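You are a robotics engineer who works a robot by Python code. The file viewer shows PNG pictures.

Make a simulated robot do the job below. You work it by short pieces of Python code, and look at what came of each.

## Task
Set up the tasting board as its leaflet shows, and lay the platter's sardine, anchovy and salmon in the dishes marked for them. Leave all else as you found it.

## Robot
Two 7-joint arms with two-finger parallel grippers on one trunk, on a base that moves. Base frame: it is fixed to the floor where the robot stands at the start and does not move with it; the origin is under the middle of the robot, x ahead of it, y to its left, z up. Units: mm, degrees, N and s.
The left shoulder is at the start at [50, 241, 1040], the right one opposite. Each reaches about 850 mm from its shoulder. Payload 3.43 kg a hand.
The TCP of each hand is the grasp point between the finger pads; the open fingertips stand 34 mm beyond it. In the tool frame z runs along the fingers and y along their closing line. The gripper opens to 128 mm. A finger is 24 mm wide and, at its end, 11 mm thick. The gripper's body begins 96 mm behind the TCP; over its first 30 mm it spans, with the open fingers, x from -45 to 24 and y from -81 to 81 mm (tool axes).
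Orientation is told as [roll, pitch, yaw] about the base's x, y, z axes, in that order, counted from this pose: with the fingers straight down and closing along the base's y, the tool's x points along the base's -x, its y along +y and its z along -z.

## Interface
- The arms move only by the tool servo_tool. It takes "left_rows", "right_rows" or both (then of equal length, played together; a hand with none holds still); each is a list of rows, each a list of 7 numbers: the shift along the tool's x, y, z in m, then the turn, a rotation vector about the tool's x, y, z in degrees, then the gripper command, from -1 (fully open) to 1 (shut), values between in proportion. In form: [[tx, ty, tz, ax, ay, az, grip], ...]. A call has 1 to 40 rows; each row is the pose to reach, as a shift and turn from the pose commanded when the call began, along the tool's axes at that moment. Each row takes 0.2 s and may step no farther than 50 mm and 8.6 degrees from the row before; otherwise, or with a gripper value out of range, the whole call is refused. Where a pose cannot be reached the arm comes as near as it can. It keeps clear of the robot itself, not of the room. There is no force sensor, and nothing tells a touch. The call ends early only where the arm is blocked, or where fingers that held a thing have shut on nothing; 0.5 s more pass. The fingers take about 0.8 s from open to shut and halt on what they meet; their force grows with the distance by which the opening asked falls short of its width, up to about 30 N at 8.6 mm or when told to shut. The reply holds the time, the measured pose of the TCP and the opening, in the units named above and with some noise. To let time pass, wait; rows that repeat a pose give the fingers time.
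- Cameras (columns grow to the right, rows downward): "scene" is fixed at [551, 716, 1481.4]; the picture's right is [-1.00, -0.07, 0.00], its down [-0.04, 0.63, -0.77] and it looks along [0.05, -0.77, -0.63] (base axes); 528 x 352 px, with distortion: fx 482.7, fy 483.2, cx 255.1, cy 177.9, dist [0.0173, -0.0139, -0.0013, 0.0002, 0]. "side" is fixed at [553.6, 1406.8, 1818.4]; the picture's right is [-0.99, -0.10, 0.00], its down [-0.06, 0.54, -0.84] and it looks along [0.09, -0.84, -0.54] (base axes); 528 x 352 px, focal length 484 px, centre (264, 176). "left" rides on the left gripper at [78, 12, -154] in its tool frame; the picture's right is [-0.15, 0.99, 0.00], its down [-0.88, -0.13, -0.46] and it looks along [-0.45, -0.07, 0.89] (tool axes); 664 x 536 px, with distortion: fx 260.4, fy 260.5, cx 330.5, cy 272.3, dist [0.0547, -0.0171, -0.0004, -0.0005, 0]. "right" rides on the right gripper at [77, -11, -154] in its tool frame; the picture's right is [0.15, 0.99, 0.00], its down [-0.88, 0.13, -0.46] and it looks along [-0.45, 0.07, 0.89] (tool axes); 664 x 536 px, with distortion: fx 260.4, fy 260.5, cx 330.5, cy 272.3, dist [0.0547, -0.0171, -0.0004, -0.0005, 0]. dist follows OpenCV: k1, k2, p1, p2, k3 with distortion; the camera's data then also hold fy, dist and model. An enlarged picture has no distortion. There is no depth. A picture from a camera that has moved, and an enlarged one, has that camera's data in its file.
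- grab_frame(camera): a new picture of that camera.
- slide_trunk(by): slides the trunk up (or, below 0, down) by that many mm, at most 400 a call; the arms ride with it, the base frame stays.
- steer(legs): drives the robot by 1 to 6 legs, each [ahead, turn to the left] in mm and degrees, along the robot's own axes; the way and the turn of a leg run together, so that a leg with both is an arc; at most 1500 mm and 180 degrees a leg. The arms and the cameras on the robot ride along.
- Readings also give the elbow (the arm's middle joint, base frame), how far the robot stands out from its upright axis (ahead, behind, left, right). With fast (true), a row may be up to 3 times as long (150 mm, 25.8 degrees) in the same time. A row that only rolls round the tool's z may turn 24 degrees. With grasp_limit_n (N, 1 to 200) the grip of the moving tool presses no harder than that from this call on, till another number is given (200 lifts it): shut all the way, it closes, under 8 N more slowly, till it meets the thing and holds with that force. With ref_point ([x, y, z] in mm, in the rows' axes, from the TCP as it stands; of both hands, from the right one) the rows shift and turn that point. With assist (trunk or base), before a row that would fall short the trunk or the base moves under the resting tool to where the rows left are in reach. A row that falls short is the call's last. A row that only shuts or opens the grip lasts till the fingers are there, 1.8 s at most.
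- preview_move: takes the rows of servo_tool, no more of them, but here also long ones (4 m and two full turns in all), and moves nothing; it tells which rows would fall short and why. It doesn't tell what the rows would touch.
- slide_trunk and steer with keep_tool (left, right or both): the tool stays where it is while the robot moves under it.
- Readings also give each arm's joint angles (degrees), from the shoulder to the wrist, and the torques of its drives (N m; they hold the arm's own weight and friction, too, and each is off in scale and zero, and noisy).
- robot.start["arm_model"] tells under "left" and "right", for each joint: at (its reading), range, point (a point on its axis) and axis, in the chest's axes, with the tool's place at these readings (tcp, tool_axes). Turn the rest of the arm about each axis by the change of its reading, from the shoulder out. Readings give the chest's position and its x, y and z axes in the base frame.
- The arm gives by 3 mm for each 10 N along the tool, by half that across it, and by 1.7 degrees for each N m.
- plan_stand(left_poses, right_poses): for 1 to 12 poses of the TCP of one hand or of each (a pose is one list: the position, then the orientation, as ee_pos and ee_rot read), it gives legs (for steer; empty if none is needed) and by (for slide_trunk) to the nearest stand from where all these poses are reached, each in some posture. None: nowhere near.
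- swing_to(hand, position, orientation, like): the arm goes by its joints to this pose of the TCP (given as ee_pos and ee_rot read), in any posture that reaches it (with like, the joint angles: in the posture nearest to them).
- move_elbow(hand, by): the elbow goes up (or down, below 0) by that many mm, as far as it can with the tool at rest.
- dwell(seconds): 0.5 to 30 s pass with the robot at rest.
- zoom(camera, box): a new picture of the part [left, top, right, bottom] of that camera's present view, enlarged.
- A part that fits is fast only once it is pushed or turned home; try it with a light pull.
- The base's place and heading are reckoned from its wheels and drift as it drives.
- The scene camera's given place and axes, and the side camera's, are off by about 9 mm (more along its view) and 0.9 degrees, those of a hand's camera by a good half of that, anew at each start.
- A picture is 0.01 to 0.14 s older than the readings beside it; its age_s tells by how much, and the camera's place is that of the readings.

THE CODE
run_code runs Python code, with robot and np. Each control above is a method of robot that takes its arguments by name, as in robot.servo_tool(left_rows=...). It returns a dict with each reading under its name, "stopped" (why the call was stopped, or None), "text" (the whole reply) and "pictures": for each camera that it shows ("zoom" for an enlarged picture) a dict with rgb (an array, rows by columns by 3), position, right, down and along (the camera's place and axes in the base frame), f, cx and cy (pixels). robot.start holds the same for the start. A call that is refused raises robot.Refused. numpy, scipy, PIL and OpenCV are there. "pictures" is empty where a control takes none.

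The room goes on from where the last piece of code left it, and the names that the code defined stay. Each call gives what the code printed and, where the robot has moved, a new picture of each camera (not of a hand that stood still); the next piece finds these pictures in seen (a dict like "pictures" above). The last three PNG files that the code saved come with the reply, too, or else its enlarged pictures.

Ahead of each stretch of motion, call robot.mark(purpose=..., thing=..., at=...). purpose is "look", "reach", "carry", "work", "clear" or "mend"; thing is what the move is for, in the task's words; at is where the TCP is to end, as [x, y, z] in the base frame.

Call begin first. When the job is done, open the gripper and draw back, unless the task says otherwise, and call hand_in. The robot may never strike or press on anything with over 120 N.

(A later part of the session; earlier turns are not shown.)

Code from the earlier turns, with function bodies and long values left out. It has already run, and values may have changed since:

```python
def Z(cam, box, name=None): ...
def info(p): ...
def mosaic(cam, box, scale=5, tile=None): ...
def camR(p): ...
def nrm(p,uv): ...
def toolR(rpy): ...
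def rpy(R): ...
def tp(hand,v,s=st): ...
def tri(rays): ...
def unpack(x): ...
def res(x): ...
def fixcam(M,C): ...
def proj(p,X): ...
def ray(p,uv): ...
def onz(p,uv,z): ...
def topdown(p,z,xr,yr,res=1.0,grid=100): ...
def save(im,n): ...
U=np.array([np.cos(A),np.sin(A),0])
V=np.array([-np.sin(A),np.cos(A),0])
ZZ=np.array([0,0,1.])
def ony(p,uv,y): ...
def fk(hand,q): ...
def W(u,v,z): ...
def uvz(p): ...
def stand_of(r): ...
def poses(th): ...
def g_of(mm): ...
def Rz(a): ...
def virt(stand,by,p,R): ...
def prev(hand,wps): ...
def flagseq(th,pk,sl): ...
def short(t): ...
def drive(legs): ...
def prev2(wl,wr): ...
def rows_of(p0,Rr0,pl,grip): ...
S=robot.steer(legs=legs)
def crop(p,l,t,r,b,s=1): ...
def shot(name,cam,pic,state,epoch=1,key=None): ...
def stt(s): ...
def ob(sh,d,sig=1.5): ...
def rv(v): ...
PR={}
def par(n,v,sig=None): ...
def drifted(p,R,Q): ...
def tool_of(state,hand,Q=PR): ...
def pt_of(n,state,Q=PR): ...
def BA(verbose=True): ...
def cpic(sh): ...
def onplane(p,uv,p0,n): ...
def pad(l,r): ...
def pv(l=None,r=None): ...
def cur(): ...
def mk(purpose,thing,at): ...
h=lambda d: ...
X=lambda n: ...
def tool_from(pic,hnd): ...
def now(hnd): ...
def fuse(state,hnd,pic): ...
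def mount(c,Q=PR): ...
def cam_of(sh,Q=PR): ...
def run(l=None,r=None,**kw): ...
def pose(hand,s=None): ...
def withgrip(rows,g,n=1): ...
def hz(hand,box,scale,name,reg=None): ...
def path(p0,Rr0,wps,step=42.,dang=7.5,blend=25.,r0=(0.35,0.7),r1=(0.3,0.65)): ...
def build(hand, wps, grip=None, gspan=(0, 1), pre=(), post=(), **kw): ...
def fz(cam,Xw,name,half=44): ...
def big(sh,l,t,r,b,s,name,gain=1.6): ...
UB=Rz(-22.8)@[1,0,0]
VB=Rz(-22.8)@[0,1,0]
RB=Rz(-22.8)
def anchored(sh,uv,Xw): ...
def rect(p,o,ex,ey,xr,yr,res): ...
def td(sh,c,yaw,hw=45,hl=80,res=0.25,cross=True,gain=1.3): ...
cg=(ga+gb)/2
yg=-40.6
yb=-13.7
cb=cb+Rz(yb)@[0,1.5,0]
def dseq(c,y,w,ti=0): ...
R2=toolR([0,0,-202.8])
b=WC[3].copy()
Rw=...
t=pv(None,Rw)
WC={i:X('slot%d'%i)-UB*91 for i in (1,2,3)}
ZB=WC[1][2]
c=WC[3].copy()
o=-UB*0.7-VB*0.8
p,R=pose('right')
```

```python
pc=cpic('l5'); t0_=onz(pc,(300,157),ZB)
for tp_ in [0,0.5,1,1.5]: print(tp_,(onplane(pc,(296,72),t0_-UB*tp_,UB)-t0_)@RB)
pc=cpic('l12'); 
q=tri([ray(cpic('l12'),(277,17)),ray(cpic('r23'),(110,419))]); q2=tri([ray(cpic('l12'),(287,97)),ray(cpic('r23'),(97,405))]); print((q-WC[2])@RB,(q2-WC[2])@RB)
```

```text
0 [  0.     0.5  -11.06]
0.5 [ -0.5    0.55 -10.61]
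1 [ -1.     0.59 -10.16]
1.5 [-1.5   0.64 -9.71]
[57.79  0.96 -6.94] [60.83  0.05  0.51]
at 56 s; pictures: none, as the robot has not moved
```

```python
p,R=pose('right'); mk('clear','salmon dish',p)
run(None,withgrip(build('right',[],pre=[ZZ*3.5]),g_of(72))); assert S['right_finger_gap']>66
R1=toolR([0,-6,yg-180]); a=np.array([cg[0],cg[1],827.])-R1[:,2]*25
p,R=pose('right')
Rw=build('right',[(p+ZZ*45-V*25,R),(a+ZZ*55+V*20,R1),(a+ZZ*25,R1),(a,R1)],pre=[ZZ*10,ZZ*26],blend=25,r1=(0.2,0.45,0.7))
t=pv(None,Rw); print(t,len(Rw)); assert 'every row' in t
mk('reach','anchovy dish',a); run(None,Rw); print(a)
hz('right',[230,130,430,370],4,'r26'); fz('side',WC[3]+ZZ*10,'d26')
p,R=pose('right'); print((p+R[:,2]*25-cg)@Rz(yg),rpy(R))
save(np.hstack([td('r26',cg,yg,res=.2),td('d24',WC[3]+ZZ*17,-22.8,res=.2),td('d26',WC[3]+ZZ*17,-22.8,res=.2)]),'t26.png')
```

```text
s25 t 57.1 stopped None chest [367.7, 197.6, 1199.3]
  right [651.1, 28.6, 867.3] [591.55 273.52 867.3 ] [-0.2, 0.3, 156.9] gap 71.6 
    q [83.4, 27.2, -102.8, 121.2, -103.7, 79.6, 100.4] tau [11.21, 0.09, 5.47, 1.1, -0.08, -0.13, -0.04]
["right joints allow a turn about the tool's z of: [90.0, -270.0]"]
every row is in reach 11
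s26 t 59.7 stopped None chest [367.5, 198.7, 1200.0]
  right [531.0, -161.2, 851.9] [552.45  52.35 851.9 ] [0.0, -6.4, 139.4] gap 71.6 
    q [82.4, 76.2, -108.7, 133.9, -103.5, 73.8, 81.0] tau [6.3, 1.16, 4.83, 1.41, 0.13, -0.05, 0.03]
["right joints allow a turn about the tool's z of: [90.0, -250.0]"]
[ 530.88 -160.73  851.86]
[ 0.11 -1.09 -0.7 ] [  0.12  -6.43 139.45]
at 60 s; pictures: scene, right, side, r26.png, d26.png, t26.png
```

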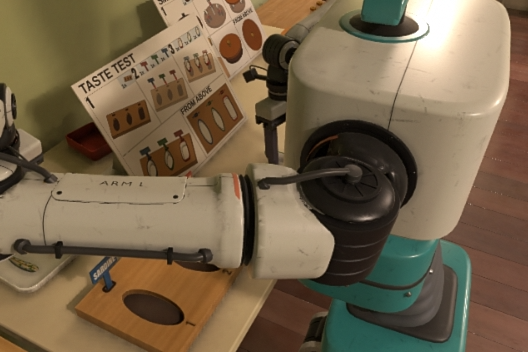

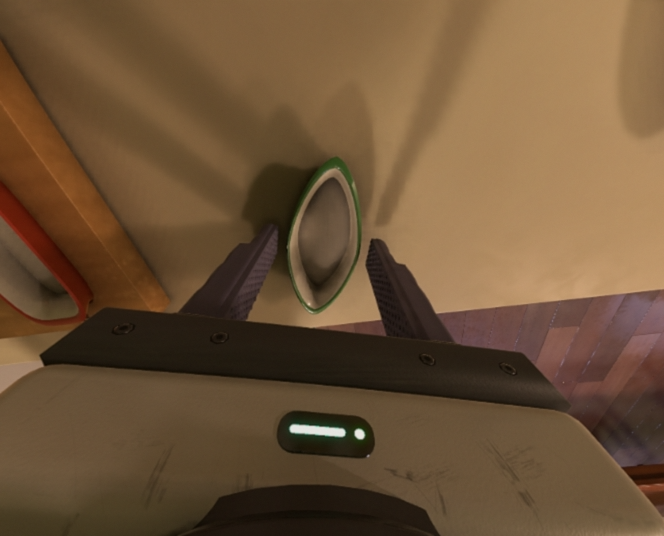

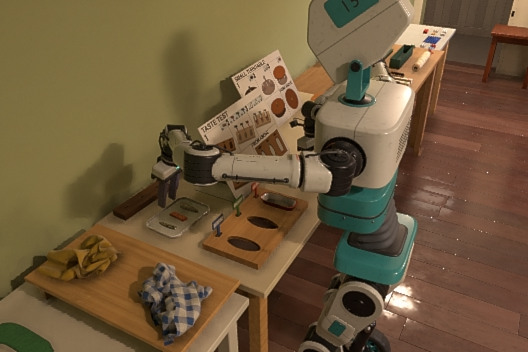

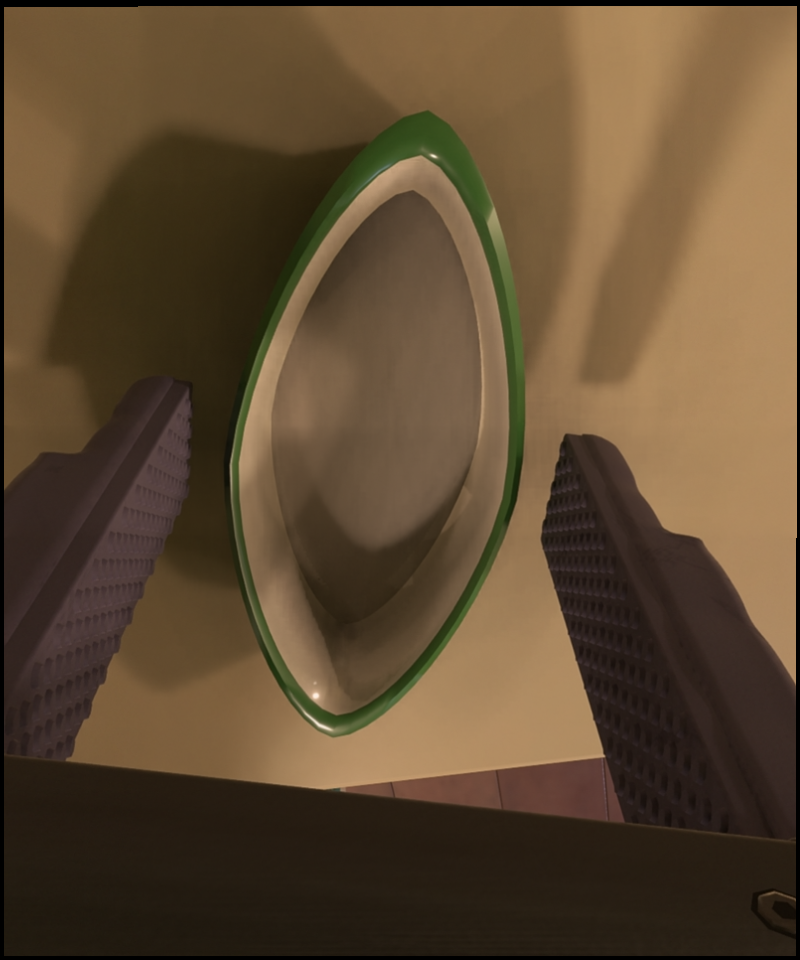

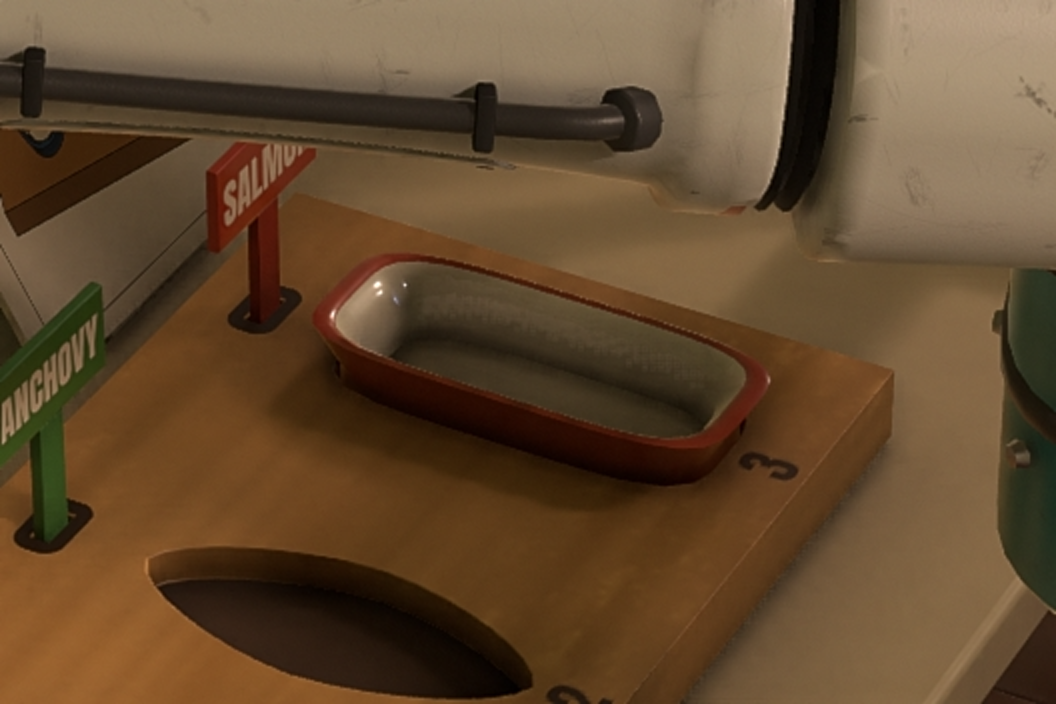

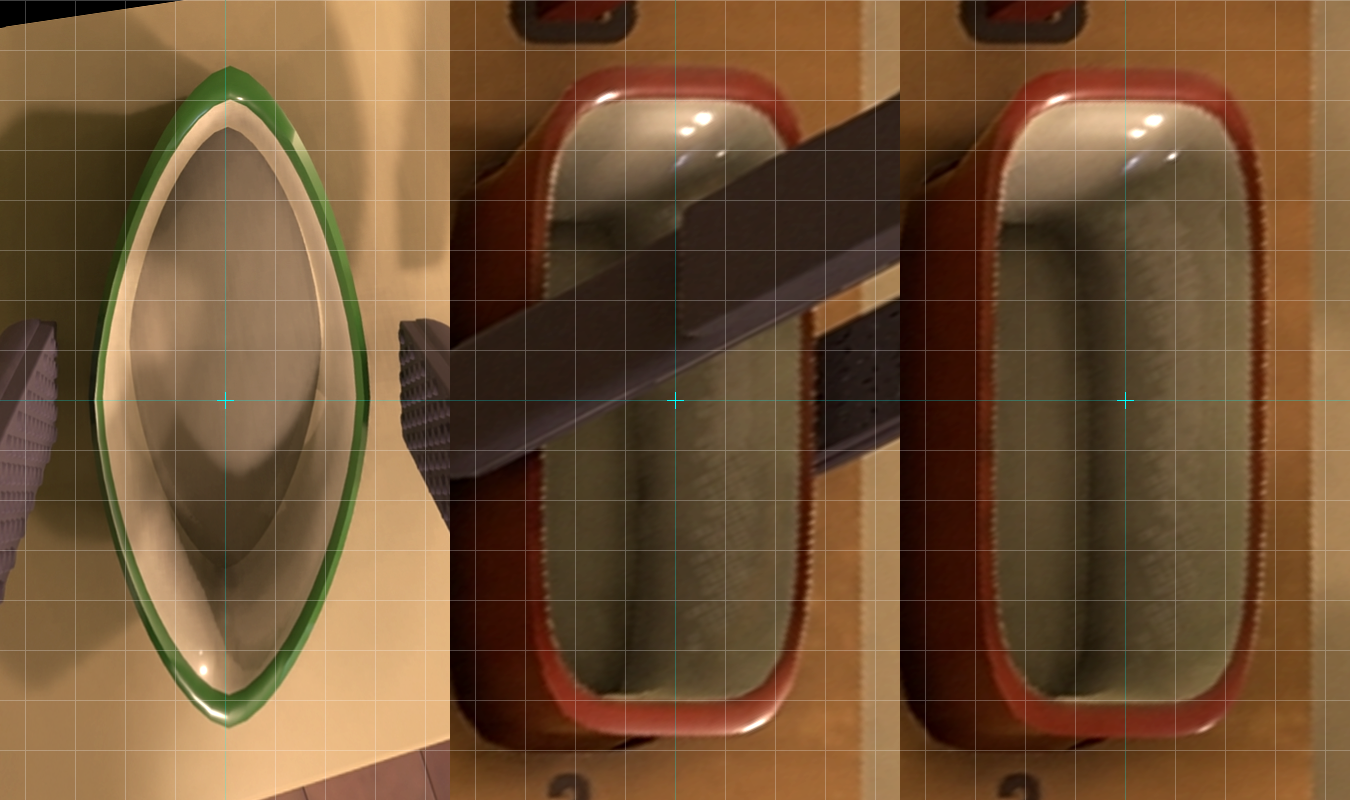

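```python
run(None,[[0,0,0,0,0,0,1]],grasp_limit_n=14)
assert 52<S['right_finger_gap']<58
p,R=pose('right'); R2=toolR([0,-6.3,-202.8]); b=WC[2]-R2[:,2]*25; b[2]=p[2]+24+5
Rw=build('right',[(p+ZZ*64+V*25+U*10,R),(W(592,220,920),R2),(W(594,360,917),R2),(b+ZZ*20,R2),(b,R2)],pre=[ZZ*8,ZZ*26],blend=36,r1=(0.12,0.35,0.7))
t=pv(None,Rw); print(t,len(Rw)); assert 'every row' in t
mk('carry','anchovy dish',b); run(None,Rw); print(b)
m=mosaic('right',[130,40,520,370],4); shot('r28','right',m,cur()); fz('side',WC[2]+ZZ*10,'d28')
p,R=pose('right'); print((p+R[:,2]*25-WC[2])@RB,rpy(R))
c=WC[2].copy(); c[2]=p[2]-24.8
save(np.hstack([td('r28',c,-22.8,res=.2),td('r28',WC[1],-22.8,res=.2),td('d28',c,-22.8,res=.2),td('d28',WC[2],-22.8,res=.2)]),'t28.png')
```

```text
s27 t 61.6 stopped None chest [367.5, 198.7, 1200.1]
  right [530.9, -161.2, 851.9] [552.36  52.31 851.9 ] [0.0, -6.4, 139.3] gap 56.1 
    q [82.4, 76.2, -108.7, 133.9, -103.5, 73.8, 81.0] tau [6.91, 0.51, 4.29, 1.28, 0.08, -0.07, -0.05]
["right joints allow a turn about the tool's z of: [90.0, -250.0]"]
every row is in reach 14
s28 t 64.9 stopped None chest [367.2, 198.4, 1200.6]
  right [700.2, 140.2, 880.1] [594.63 395.41 880.1 ] [-0.1, -6.2, 157.2] gap 56.1 
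    q [83.6, 4.6, -99.2, 97.2, -91.4, 80.4, 96.7] tau [13.07, -1.69, 6.47, 0.15, 0.0, -0.21, 0.02]
["right joints allow a turn about the tool's z of: [70.0, -260.0]"]
[700.14 138.95 880.54]
[-0.04  0.73 29.66] [ -0.04  -6.24 157.24]
at 65 s; pictures: scene, right, side, d28.png, t28.png
```

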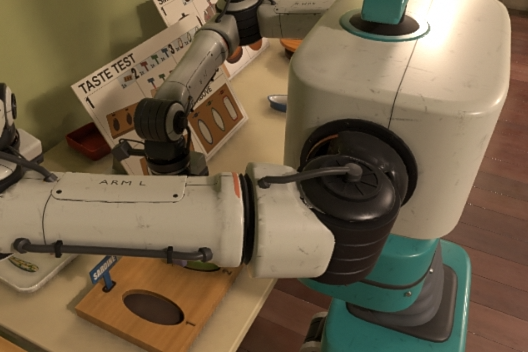

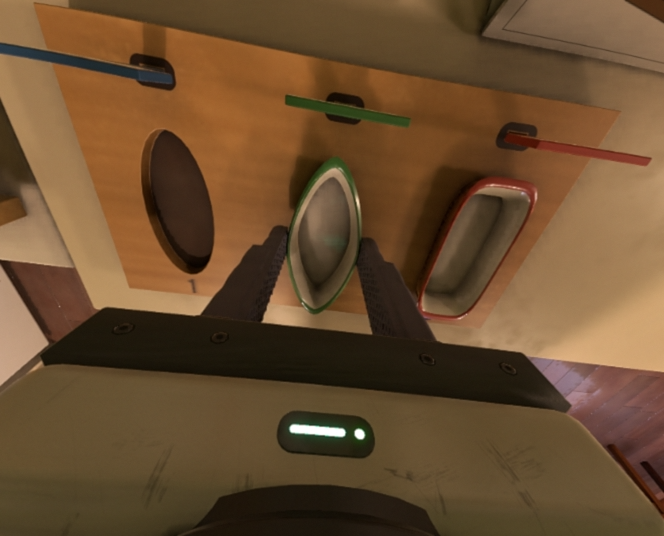

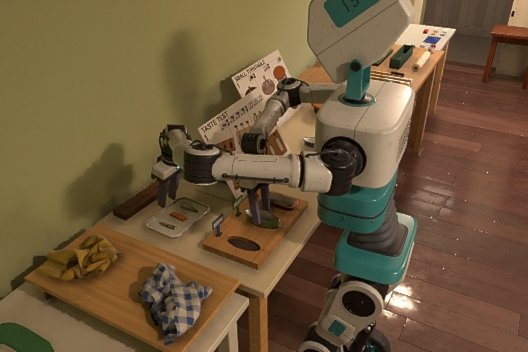

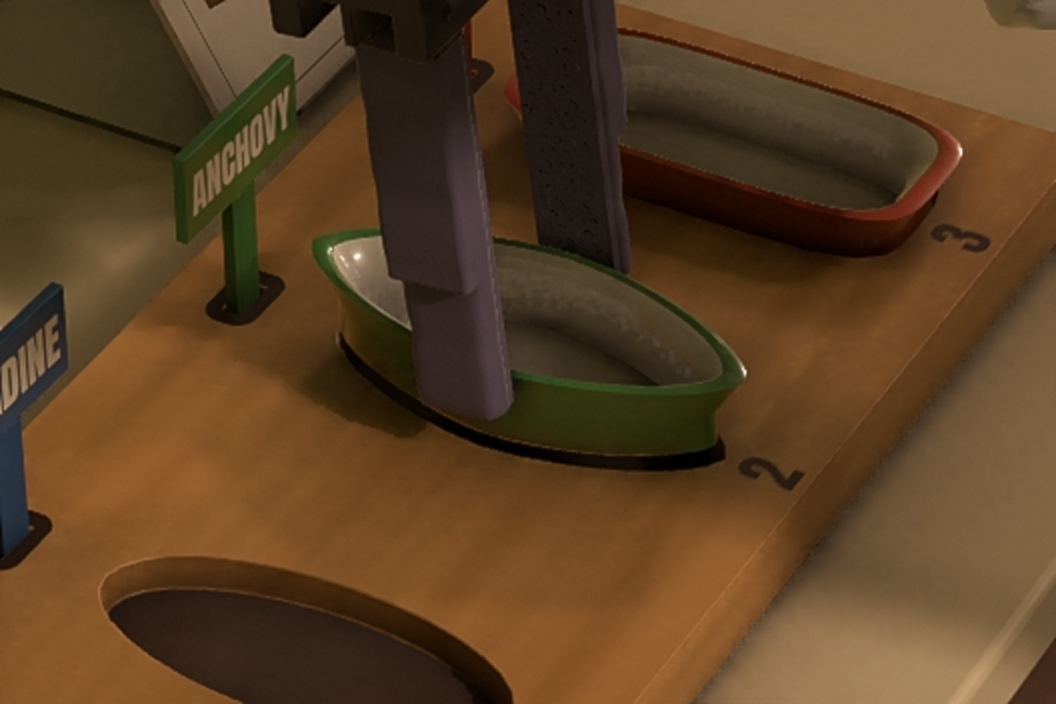

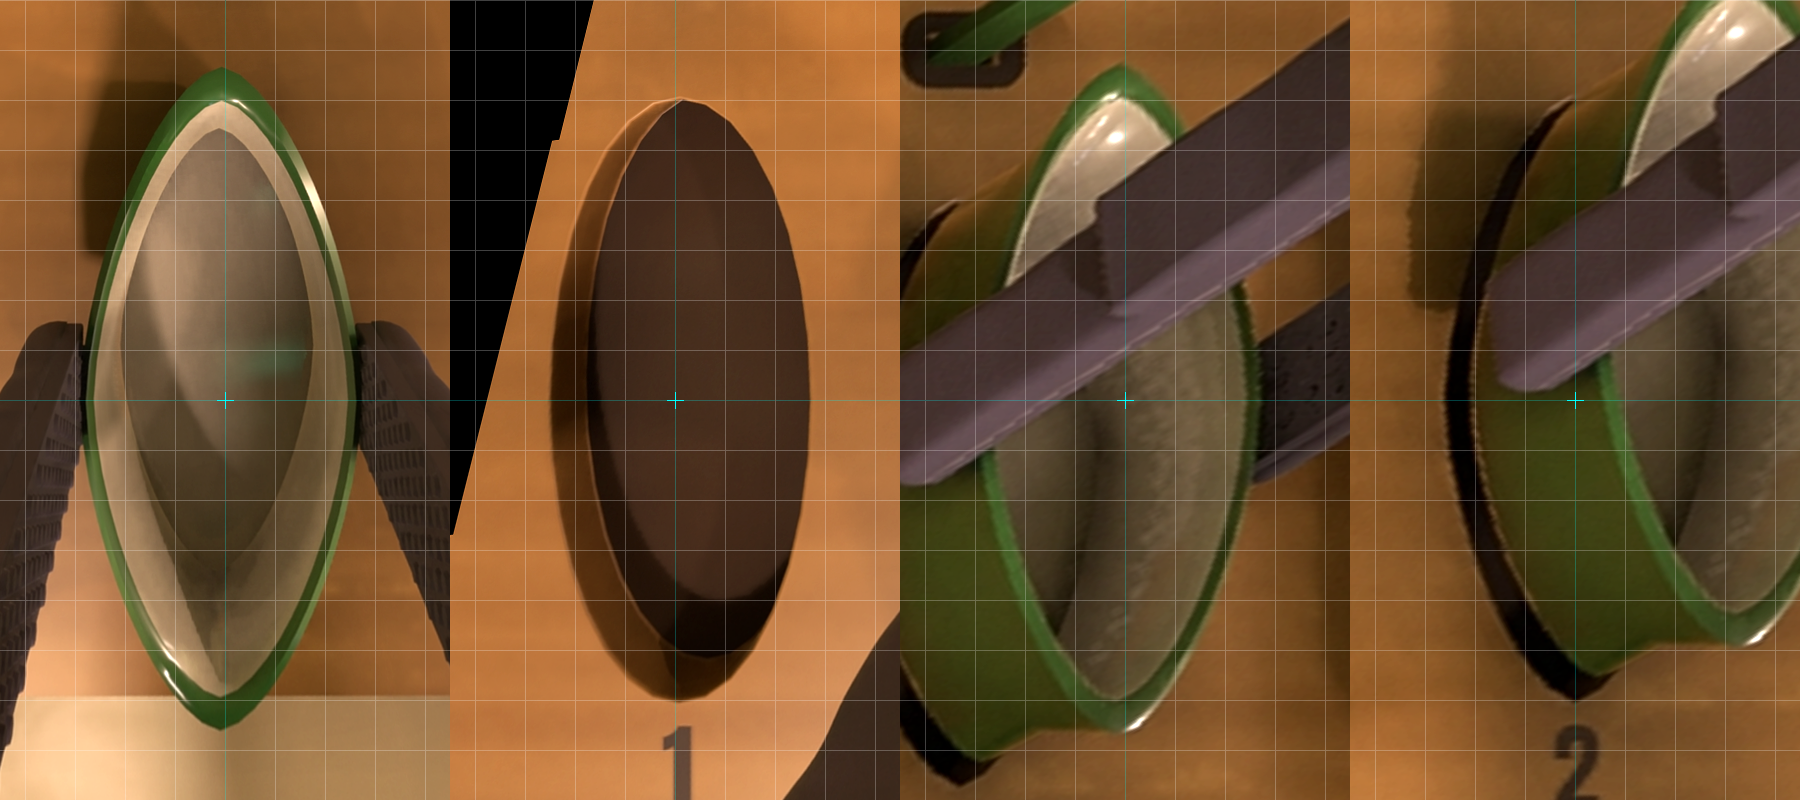

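```python
o=-VB*1.0-UB*0.1
mk('carry','anchovy dish',p+o-ZZ*12.5)
run(None,build('right',[],pre=[o-ZZ*z for z in (2.5,8,14.2)]))
p,R=pose('right'); print((p+R[:,2]*25-WC[2])@RB,rpy(R))
fz('side',WC[2]+ZZ*10,'d29')
save(td('d29',WC[2]+ZZ*17,-22.8,res=.2),'t29.png')
for ti in [0,-6,-12,6,12]:
    sq=dseq(cb,yb,1,ti)
    print(ti,pv(None,rows_of(*pose('right'),[(p+ZZ*40,R)]+sq,0)))
```

```text
s29 t 65.8 stopped None chest [367.2, 198.4, 1200.6]
  right [698.7, 138.7, 865.8] [593.81 393.45 865.8 ] [-0.1, -6.3, 157.2] gap 56.1 
    q [82.4, 4.7, -100.4, 96.8, -92.6, 79.3, 96.5] tau [12.93, -1.71, 6.21, 0.1, 0.11, -0.08, -0.1]
["right joints allow a turn about the tool's z of: [90.0, -260.0]"]
[-1.51 -1.02 15.61] [  0.07  -6.35 157.21]
0 right hand would fall short: row 6 (row 6: the arm would meet the robot's body; short by 16.0 mm and 0.0 degrees; another posture of the arm reaches the last pose; with assist the robot looks for a place from which the rows are in reach)
-6 right hand would fall short: row 6 (row 6: the arm would meet the robot's body; short by 18.0 mm and 0.0 degrees; another posture of the arm reaches the last pose; with assist the robot looks for a place from which the rows are in reach)
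-12 right hand would fall short: row 6, 7 (row 6: the arm would meet the robot's body; short by 46.0 mm and 0.0 degrees; the last pose is in reach with the trunk moved by -50.0 mm; with assist the robot looks for a place from which the rows are in reach)
6 right hand would fall short: row 6, 7 (row 6: the arm would meet the robot's body; short by 53.0 mm and 0.0 degrees; no clear posture reaches the last pose from here; it does with the tool turned by [14.0, -6.0, 2.0] degrees about the base axes; with assist the robot looks for a place from which the rows are in reach)
12 right hand would fall short: row 5, 6, 7 (row 5: the arm would meet the robot's body; short by 6.0 mm and 0.0 degrees; no clear posture reaches the last pose from here; it does with the tool turned by [14.0, -6.0, 3.0] degrees about the base axes; with assist the robot looks for a place from which the rows are in reach)
at 66 s; pictures: scene, right, side, d29.png, t29.png
```

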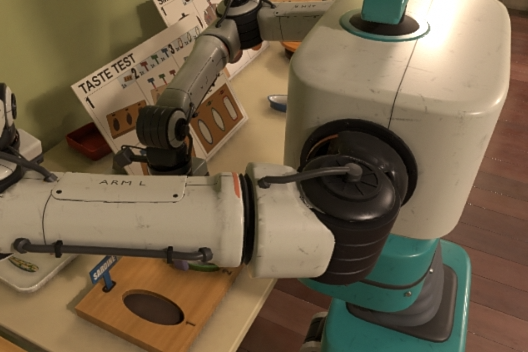

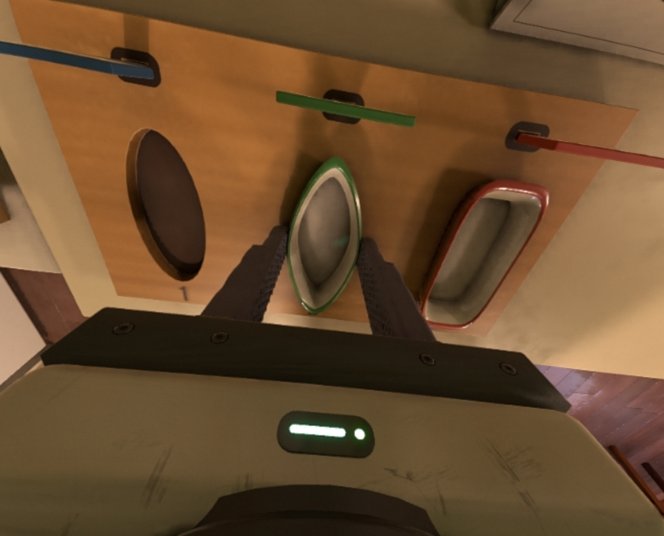

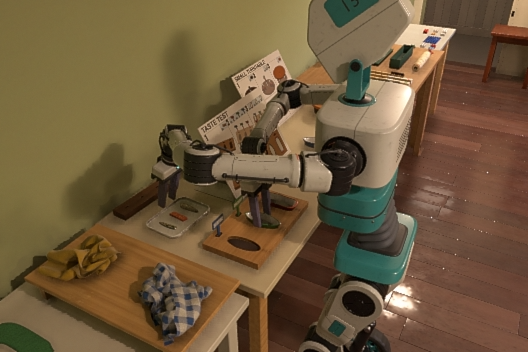

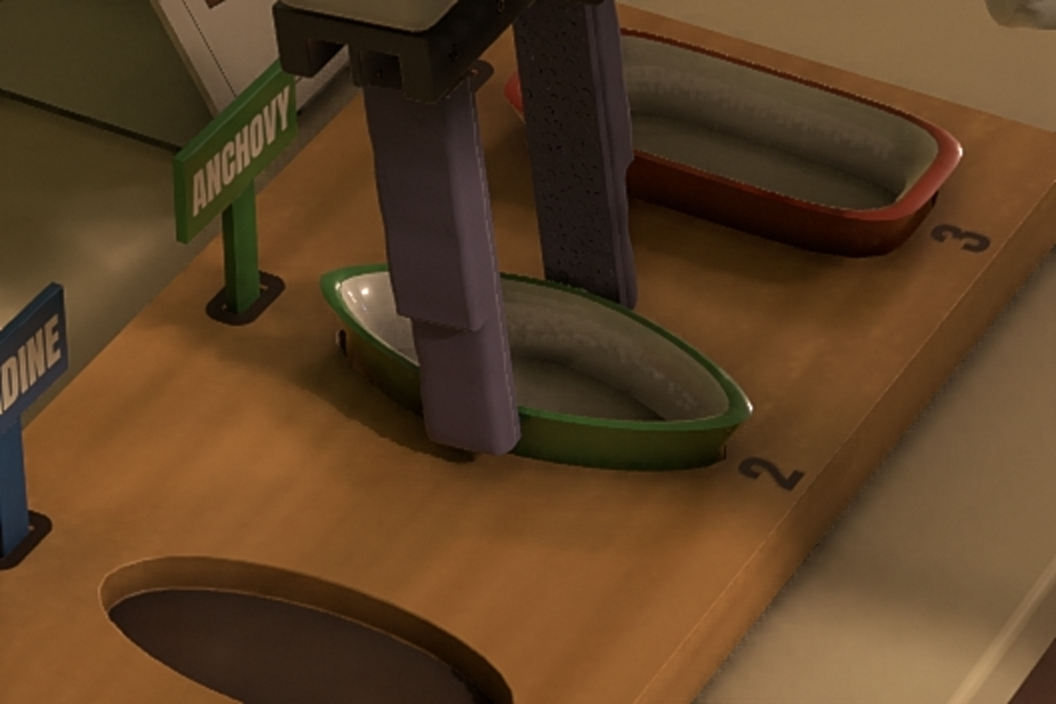

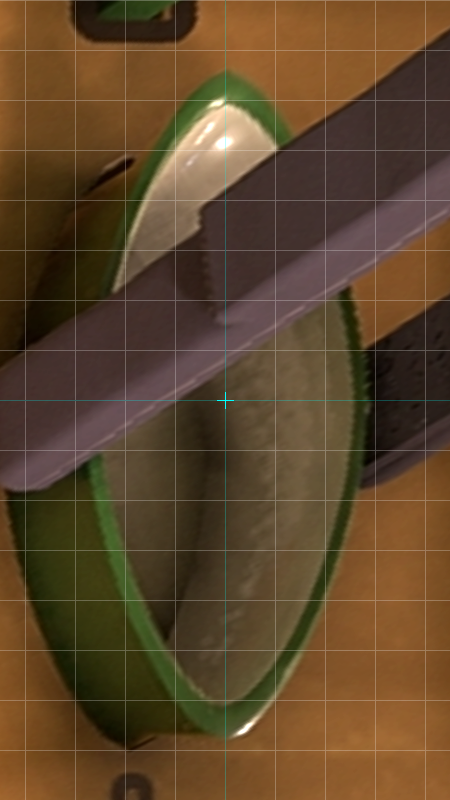

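```python
for dz in [40,60,80]:
    for ti in [0,-4,-8]:
        sq=[(q+ZZ*dz,R_) for q,R_ in dseq(cb,yb,1,ti)]
        sq+= [(sq[4][0]+VB*4-ZZ*3,sq[4][1])]
        print(dz,ti,short(pv(None,rows_of(*pose('right'),[(p+ZZ*40,R)]+sq,0))))
m=mosaic('right',[260,120,580,360],5); shot('r29','right',m,cur())
save(np.hstack([td('r29',WC[2]+ZZ*16.5,-22.8,res=.2),td('r29',WC[3]+ZZ*16.5,-22.8,res=.2),td('r29',WC[3],-22.8,res=.2)]),'t29.png')
```

```text
40 0 8 the arm would meet the robot's body/30.0
40 -4 8 the arm would meet the robot's body/30.0
40 -8 8 the arm would meet the robot's body/32.0
60 0 8 the arm would meet the robot's body/32.0
60 -4 8 the arm would meet the robot's body/22.0
60 -8 8 the arm would meet the robot's body/28.0
80 0 8 the arm would meet the robot's body/32.0
80 -4 8 the arm would meet the robot's body/20.0
80 -8 8 the arm would meet the robot's body/27.0
at 66 s; pictures: scene, side, t29.png
```

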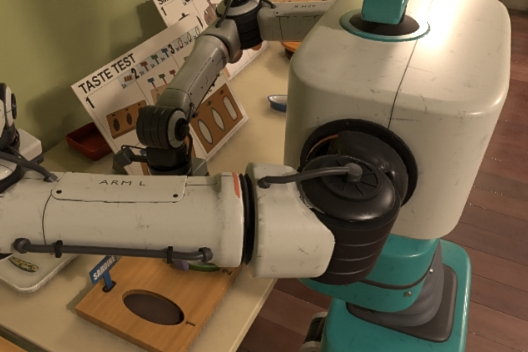

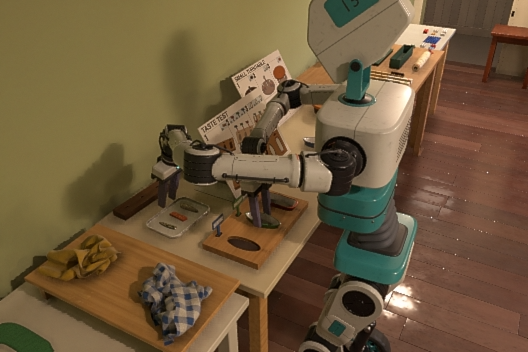

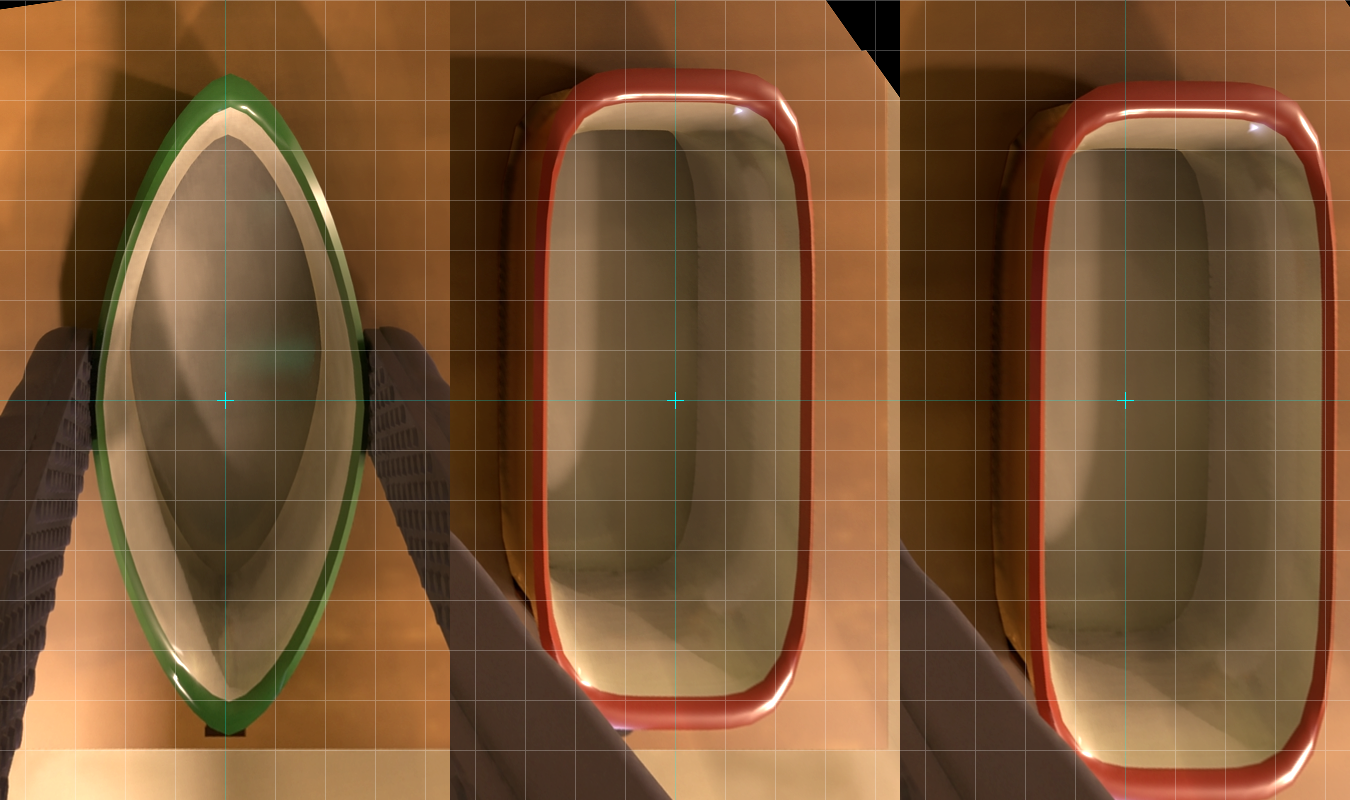

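```python
def dseq2(c,y,w,ti,ro):
    R1=toolR([ro,ti,y-180]); R2=toolR([ro,ti,-202.8]); a=np.array([c[0],c[1],827.])-R1[:,2]*25; b=WC[w]+ZZ*16-R2[:,2]*25
    return [(a+ZZ*50,R1),(a,R1),(a+ZZ*65,R1),(b+ZZ*50-VB*40,R2),(b+ZZ*30,R2),(b,R2),(b+VB*5-ZZ*4,R2),(b+ZZ*30,R2)]
for ro in [-2,-3,-4,-5]:
    for ti in [0,-4,-8]:
        sq=dseq2(cb,yb,1,ti,ro)
        print(ro,ti,sq[-1][1][:,2]@RB,short(pv(None,rows_of(*pose('right'),[(p+ZZ*40,R)]+sq,0))))
```

```text
-2 0 [-0.    0.03 -1.  ] ok
-2 -4 [-0.07  0.03 -1.  ] ok
-2 -8 [-0.14  0.03 -0.99] ok
-3 0 [ 0.    0.05 -1.  ] ok
-3 -4 [-0.07  0.05 -1.  ] ok
-3 -8 [-0.14  0.05 -0.99] ok
-4 0 [ 0.    0.07 -1.  ] ok
-4 -4 [-0.07  0.07 -1.  ] ok
-4 -8 [-0.14  0.07 -0.99] ok
-5 0 [-0.    0.09 -1.  ] ok
-5 -4 [-0.07  0.09 -0.99] ok
-5 -8 [-0.14  0.09 -0.99] ok
at 66 s; pictures: scene, side
```

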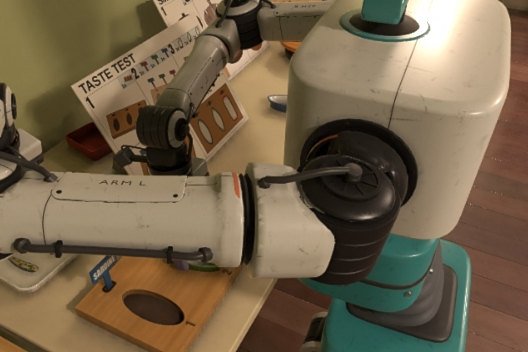

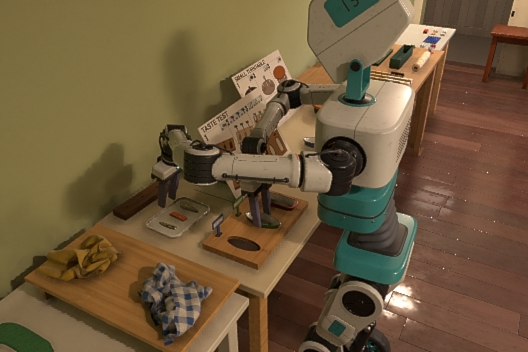

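```python
p,R=pose('right'); mk('clear','anchovy dish',p)
run(None,[[0,0,0,0,0,0,g_of(74)]]); assert S['right_finger_gap']>66
R1=toolR([-3,-2,yb-180]); a=np.array([cb[0],cb[1],827.3])-R1[:,2]*25
p,R=pose('right')
Rw=build('right',[(p+ZZ*42-V*25,R),(a+ZZ*55+V*25,R1),(a+ZZ*25,R1),(a,R1)],pre=[ZZ*10,ZZ*26],blend=25,r1=(0.2,0.45,0.7))
t=pv(None,Rw); print(t,len(Rw)); assert 'every row' in t
mk('reach','sardine dish',a); run(None,Rw); print(a)
hz('right',[230,130,430,370],4,'r31'); fz('side',WC[2]+ZZ*10,'d31')
p,R=pose('right'); print((p+R[:,2]*25-cb)@Rz(yb),rpy(R))
save(np.hstack([td('r31',cb,yb,res=.2),td('d31',WC[2]+ZZ*17,-22.8,res=.2)]),'t31.png')
```

```text
s30 t 66.5 stopped None chest [367.2, 198.4, 1200.6]
  right [700.1, 139.9, 866.6] [594.65 395.09 866.6 ] [-0.1, -6.3, 157.2] gap 74.1 
    q [82.4, 4.6, -100.4, 96.5, -92.6, 79.4, 96.3] tau [12.85, -0.88, 6.08, 0.61, 0.05, -0.1, -0.01]
["right joints allow a turn about the tool's z of: [90.0, -260.0]"]
every row is in reach 20
s31 t 70.9 stopped None chest [367.2, 198.4, 1200.2]
  right [523.0, -441.8, 851.6] [ 651.53 -210.3   851.6 ] [-3.2, -1.9, 166.2] gap 74.1 
    q [80.6, 87.9, -101.0, 88.4, -86.6, 71.9, -5.5] tau [6.68, 2.35, 5.67, -0.59, 0.0, -0.11, 0.05]
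["right joints allow a turn about the tool's z of: [170.0, -160.0]"]
[ 521.38 -440.48  852.25]
[ 1.51 -1.58 -0.75] [ -3.01  -2.01 166.26]
at 71 s; pictures: scene, right, side, r31.png, d31.png, t31.png
```

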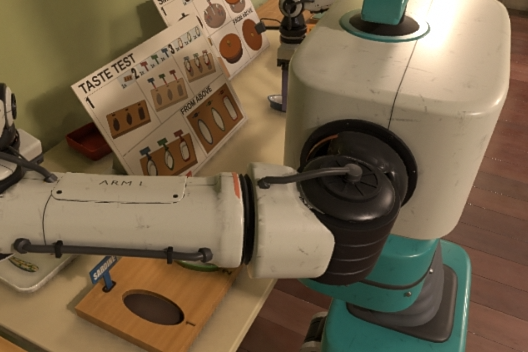

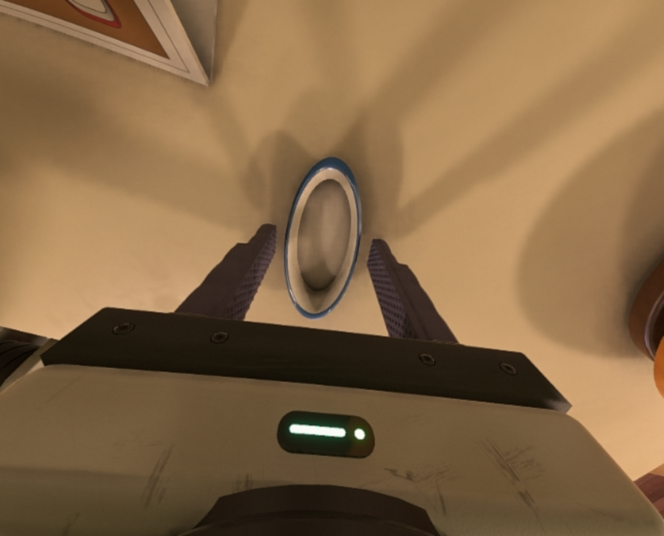

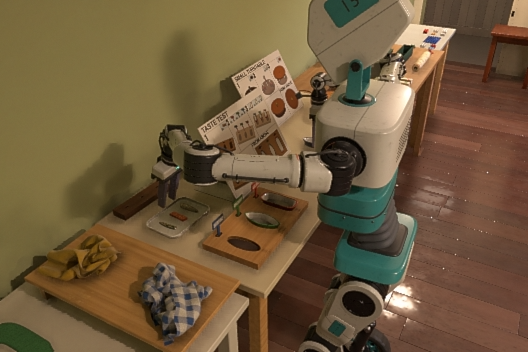

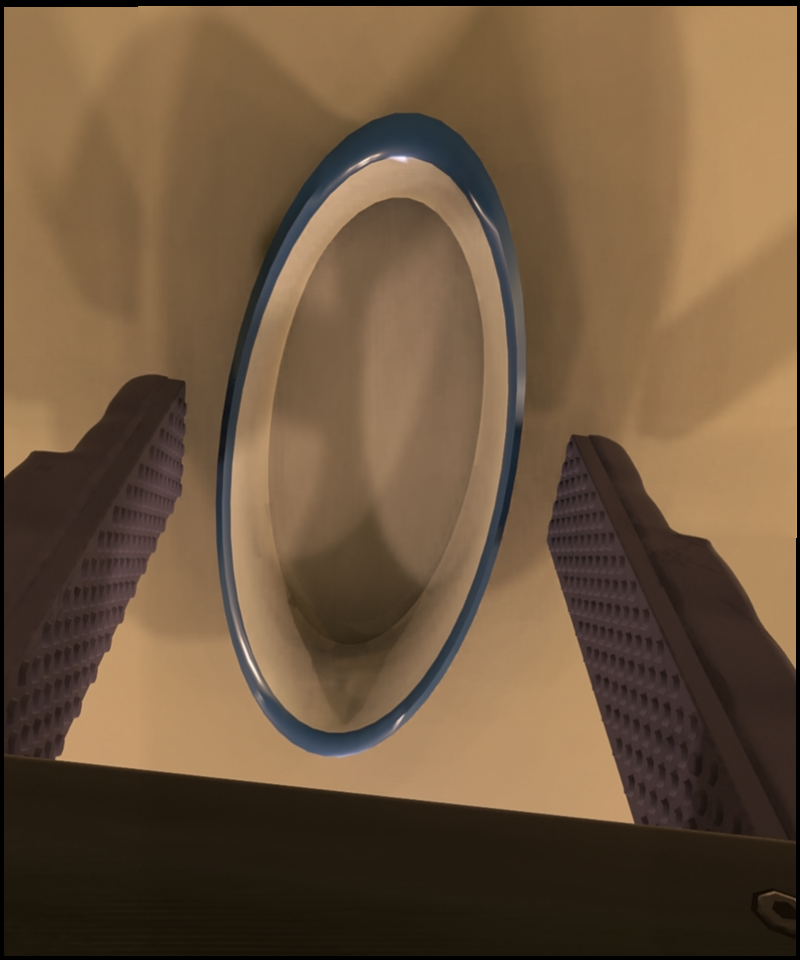

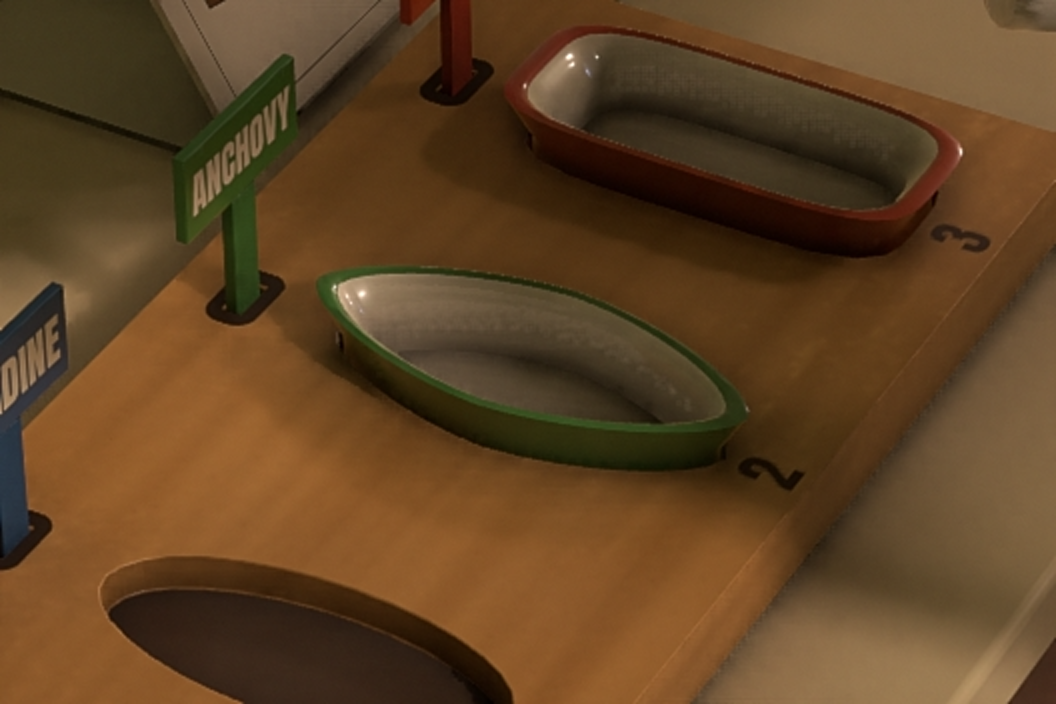

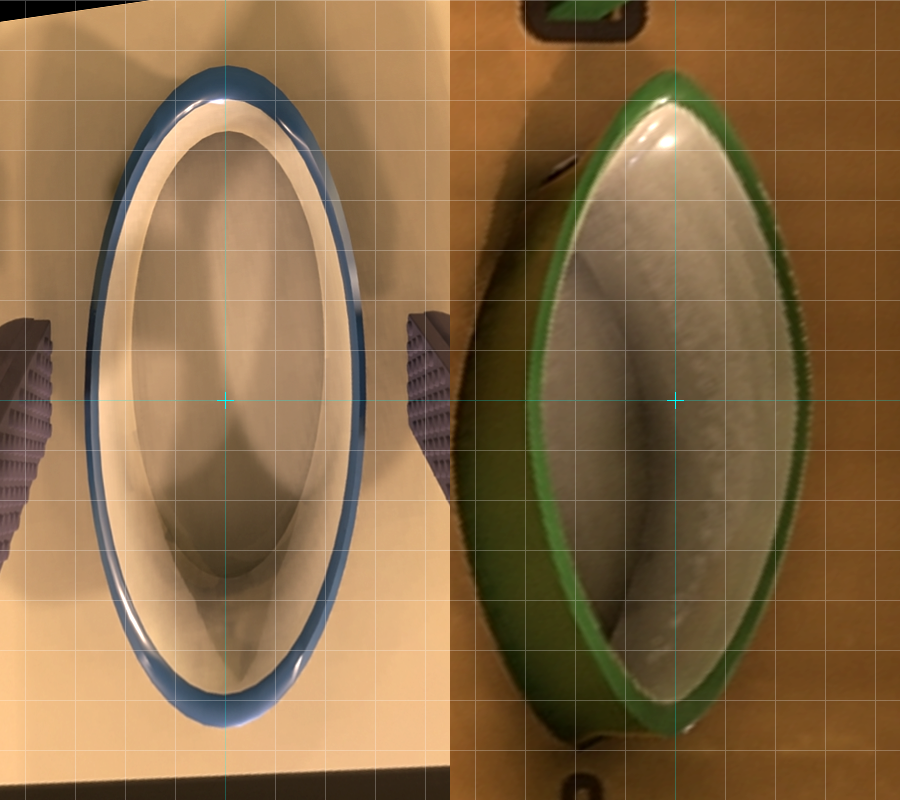

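```python
run(None,[[0,0,0,0,0,0,1]],grasp_limit_n=14)
assert 52<S['right_finger_gap']<58
p,R=pose('right'); R2=toolR([-3,-2,-202.6]); b=WC[1]-R2[:,2]*25+UB*0.8; b[2]=p[2]+24+5
Rw=build('right',[(p+ZZ*62+V*25,R),(W(594,210,918),R2),(W(594,480,916),R2),(b+ZZ*20,R2),(b,R2)],pre=[ZZ*8,ZZ*26],blend=36,r1=(0.12,0.35,0.7))
t=pv(None,Rw); print(t,len(Rw)); assert 'every row' in t
mk('carry','sardine dish',b); run(None,Rw); print(b)
m=mosaic('right',[130,40,520,370],4); shot('r33','right',m,cur()); fz('side',WC[1]+ZZ*10,'d33'); fz('scene',WC[1]+ZZ*10,'c33',54)
p,R=pose('right'); print((p+R[:,2]*25-WC[1])@RB,rpy(R))
c=WC[1].copy(); c[2]=p[2]-24.8
save(np.hstack([td('r33',c,-22.8,res=.2),td('r33',X('slot1')+VB*20,-22.8,res=.2),td('c33',c,-22.8,res=.2),td('c33',WC[1],-22.8,res=.2)]),'t33.png')
```

```text
s32 t 72.6 stopped None chest [367.2, 198.4, 1200.2]
  right [520.9, -440.5, 852.6] [ 649.09 -209.9   852.6 ] [-3.1, -1.9, 166.1] gap 56.2 
    q [80.5, 88.0, -100.9, 88.6, -86.7, 71.8, -5.3] tau [6.25, 1.42, 6.24, -0.89, 0.12, -0.01, -0.1]
["right joints allow a turn about the tool's z of: [170.0, -160.0]"]
every row is in reach 23
s33 t 77.5 stopped None chest [367.0, 198.6, 1198.8]
  right [743.7, 250.4, 881.7] [593.06 513.87 881.7 ] [-3.0, -1.7, 157.4] gap 56.2 
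    q [79.7, -15.1, -95.2, 76.5, -97.7, 82.1, 96.1] tau [12.79, -1.75, 6.23, 0.68, -0.09, -0.25, 0.02]
["right joints allow a turn about the tool's z of: [80.0, -260.0]"]
[745.13 248.67 881.89]
[-0.66  1.19 31.35] [ -2.95  -1.77 157.48]
at 78 s; pictures: scene, right, side, d33.png, c33.png, t33.png
```

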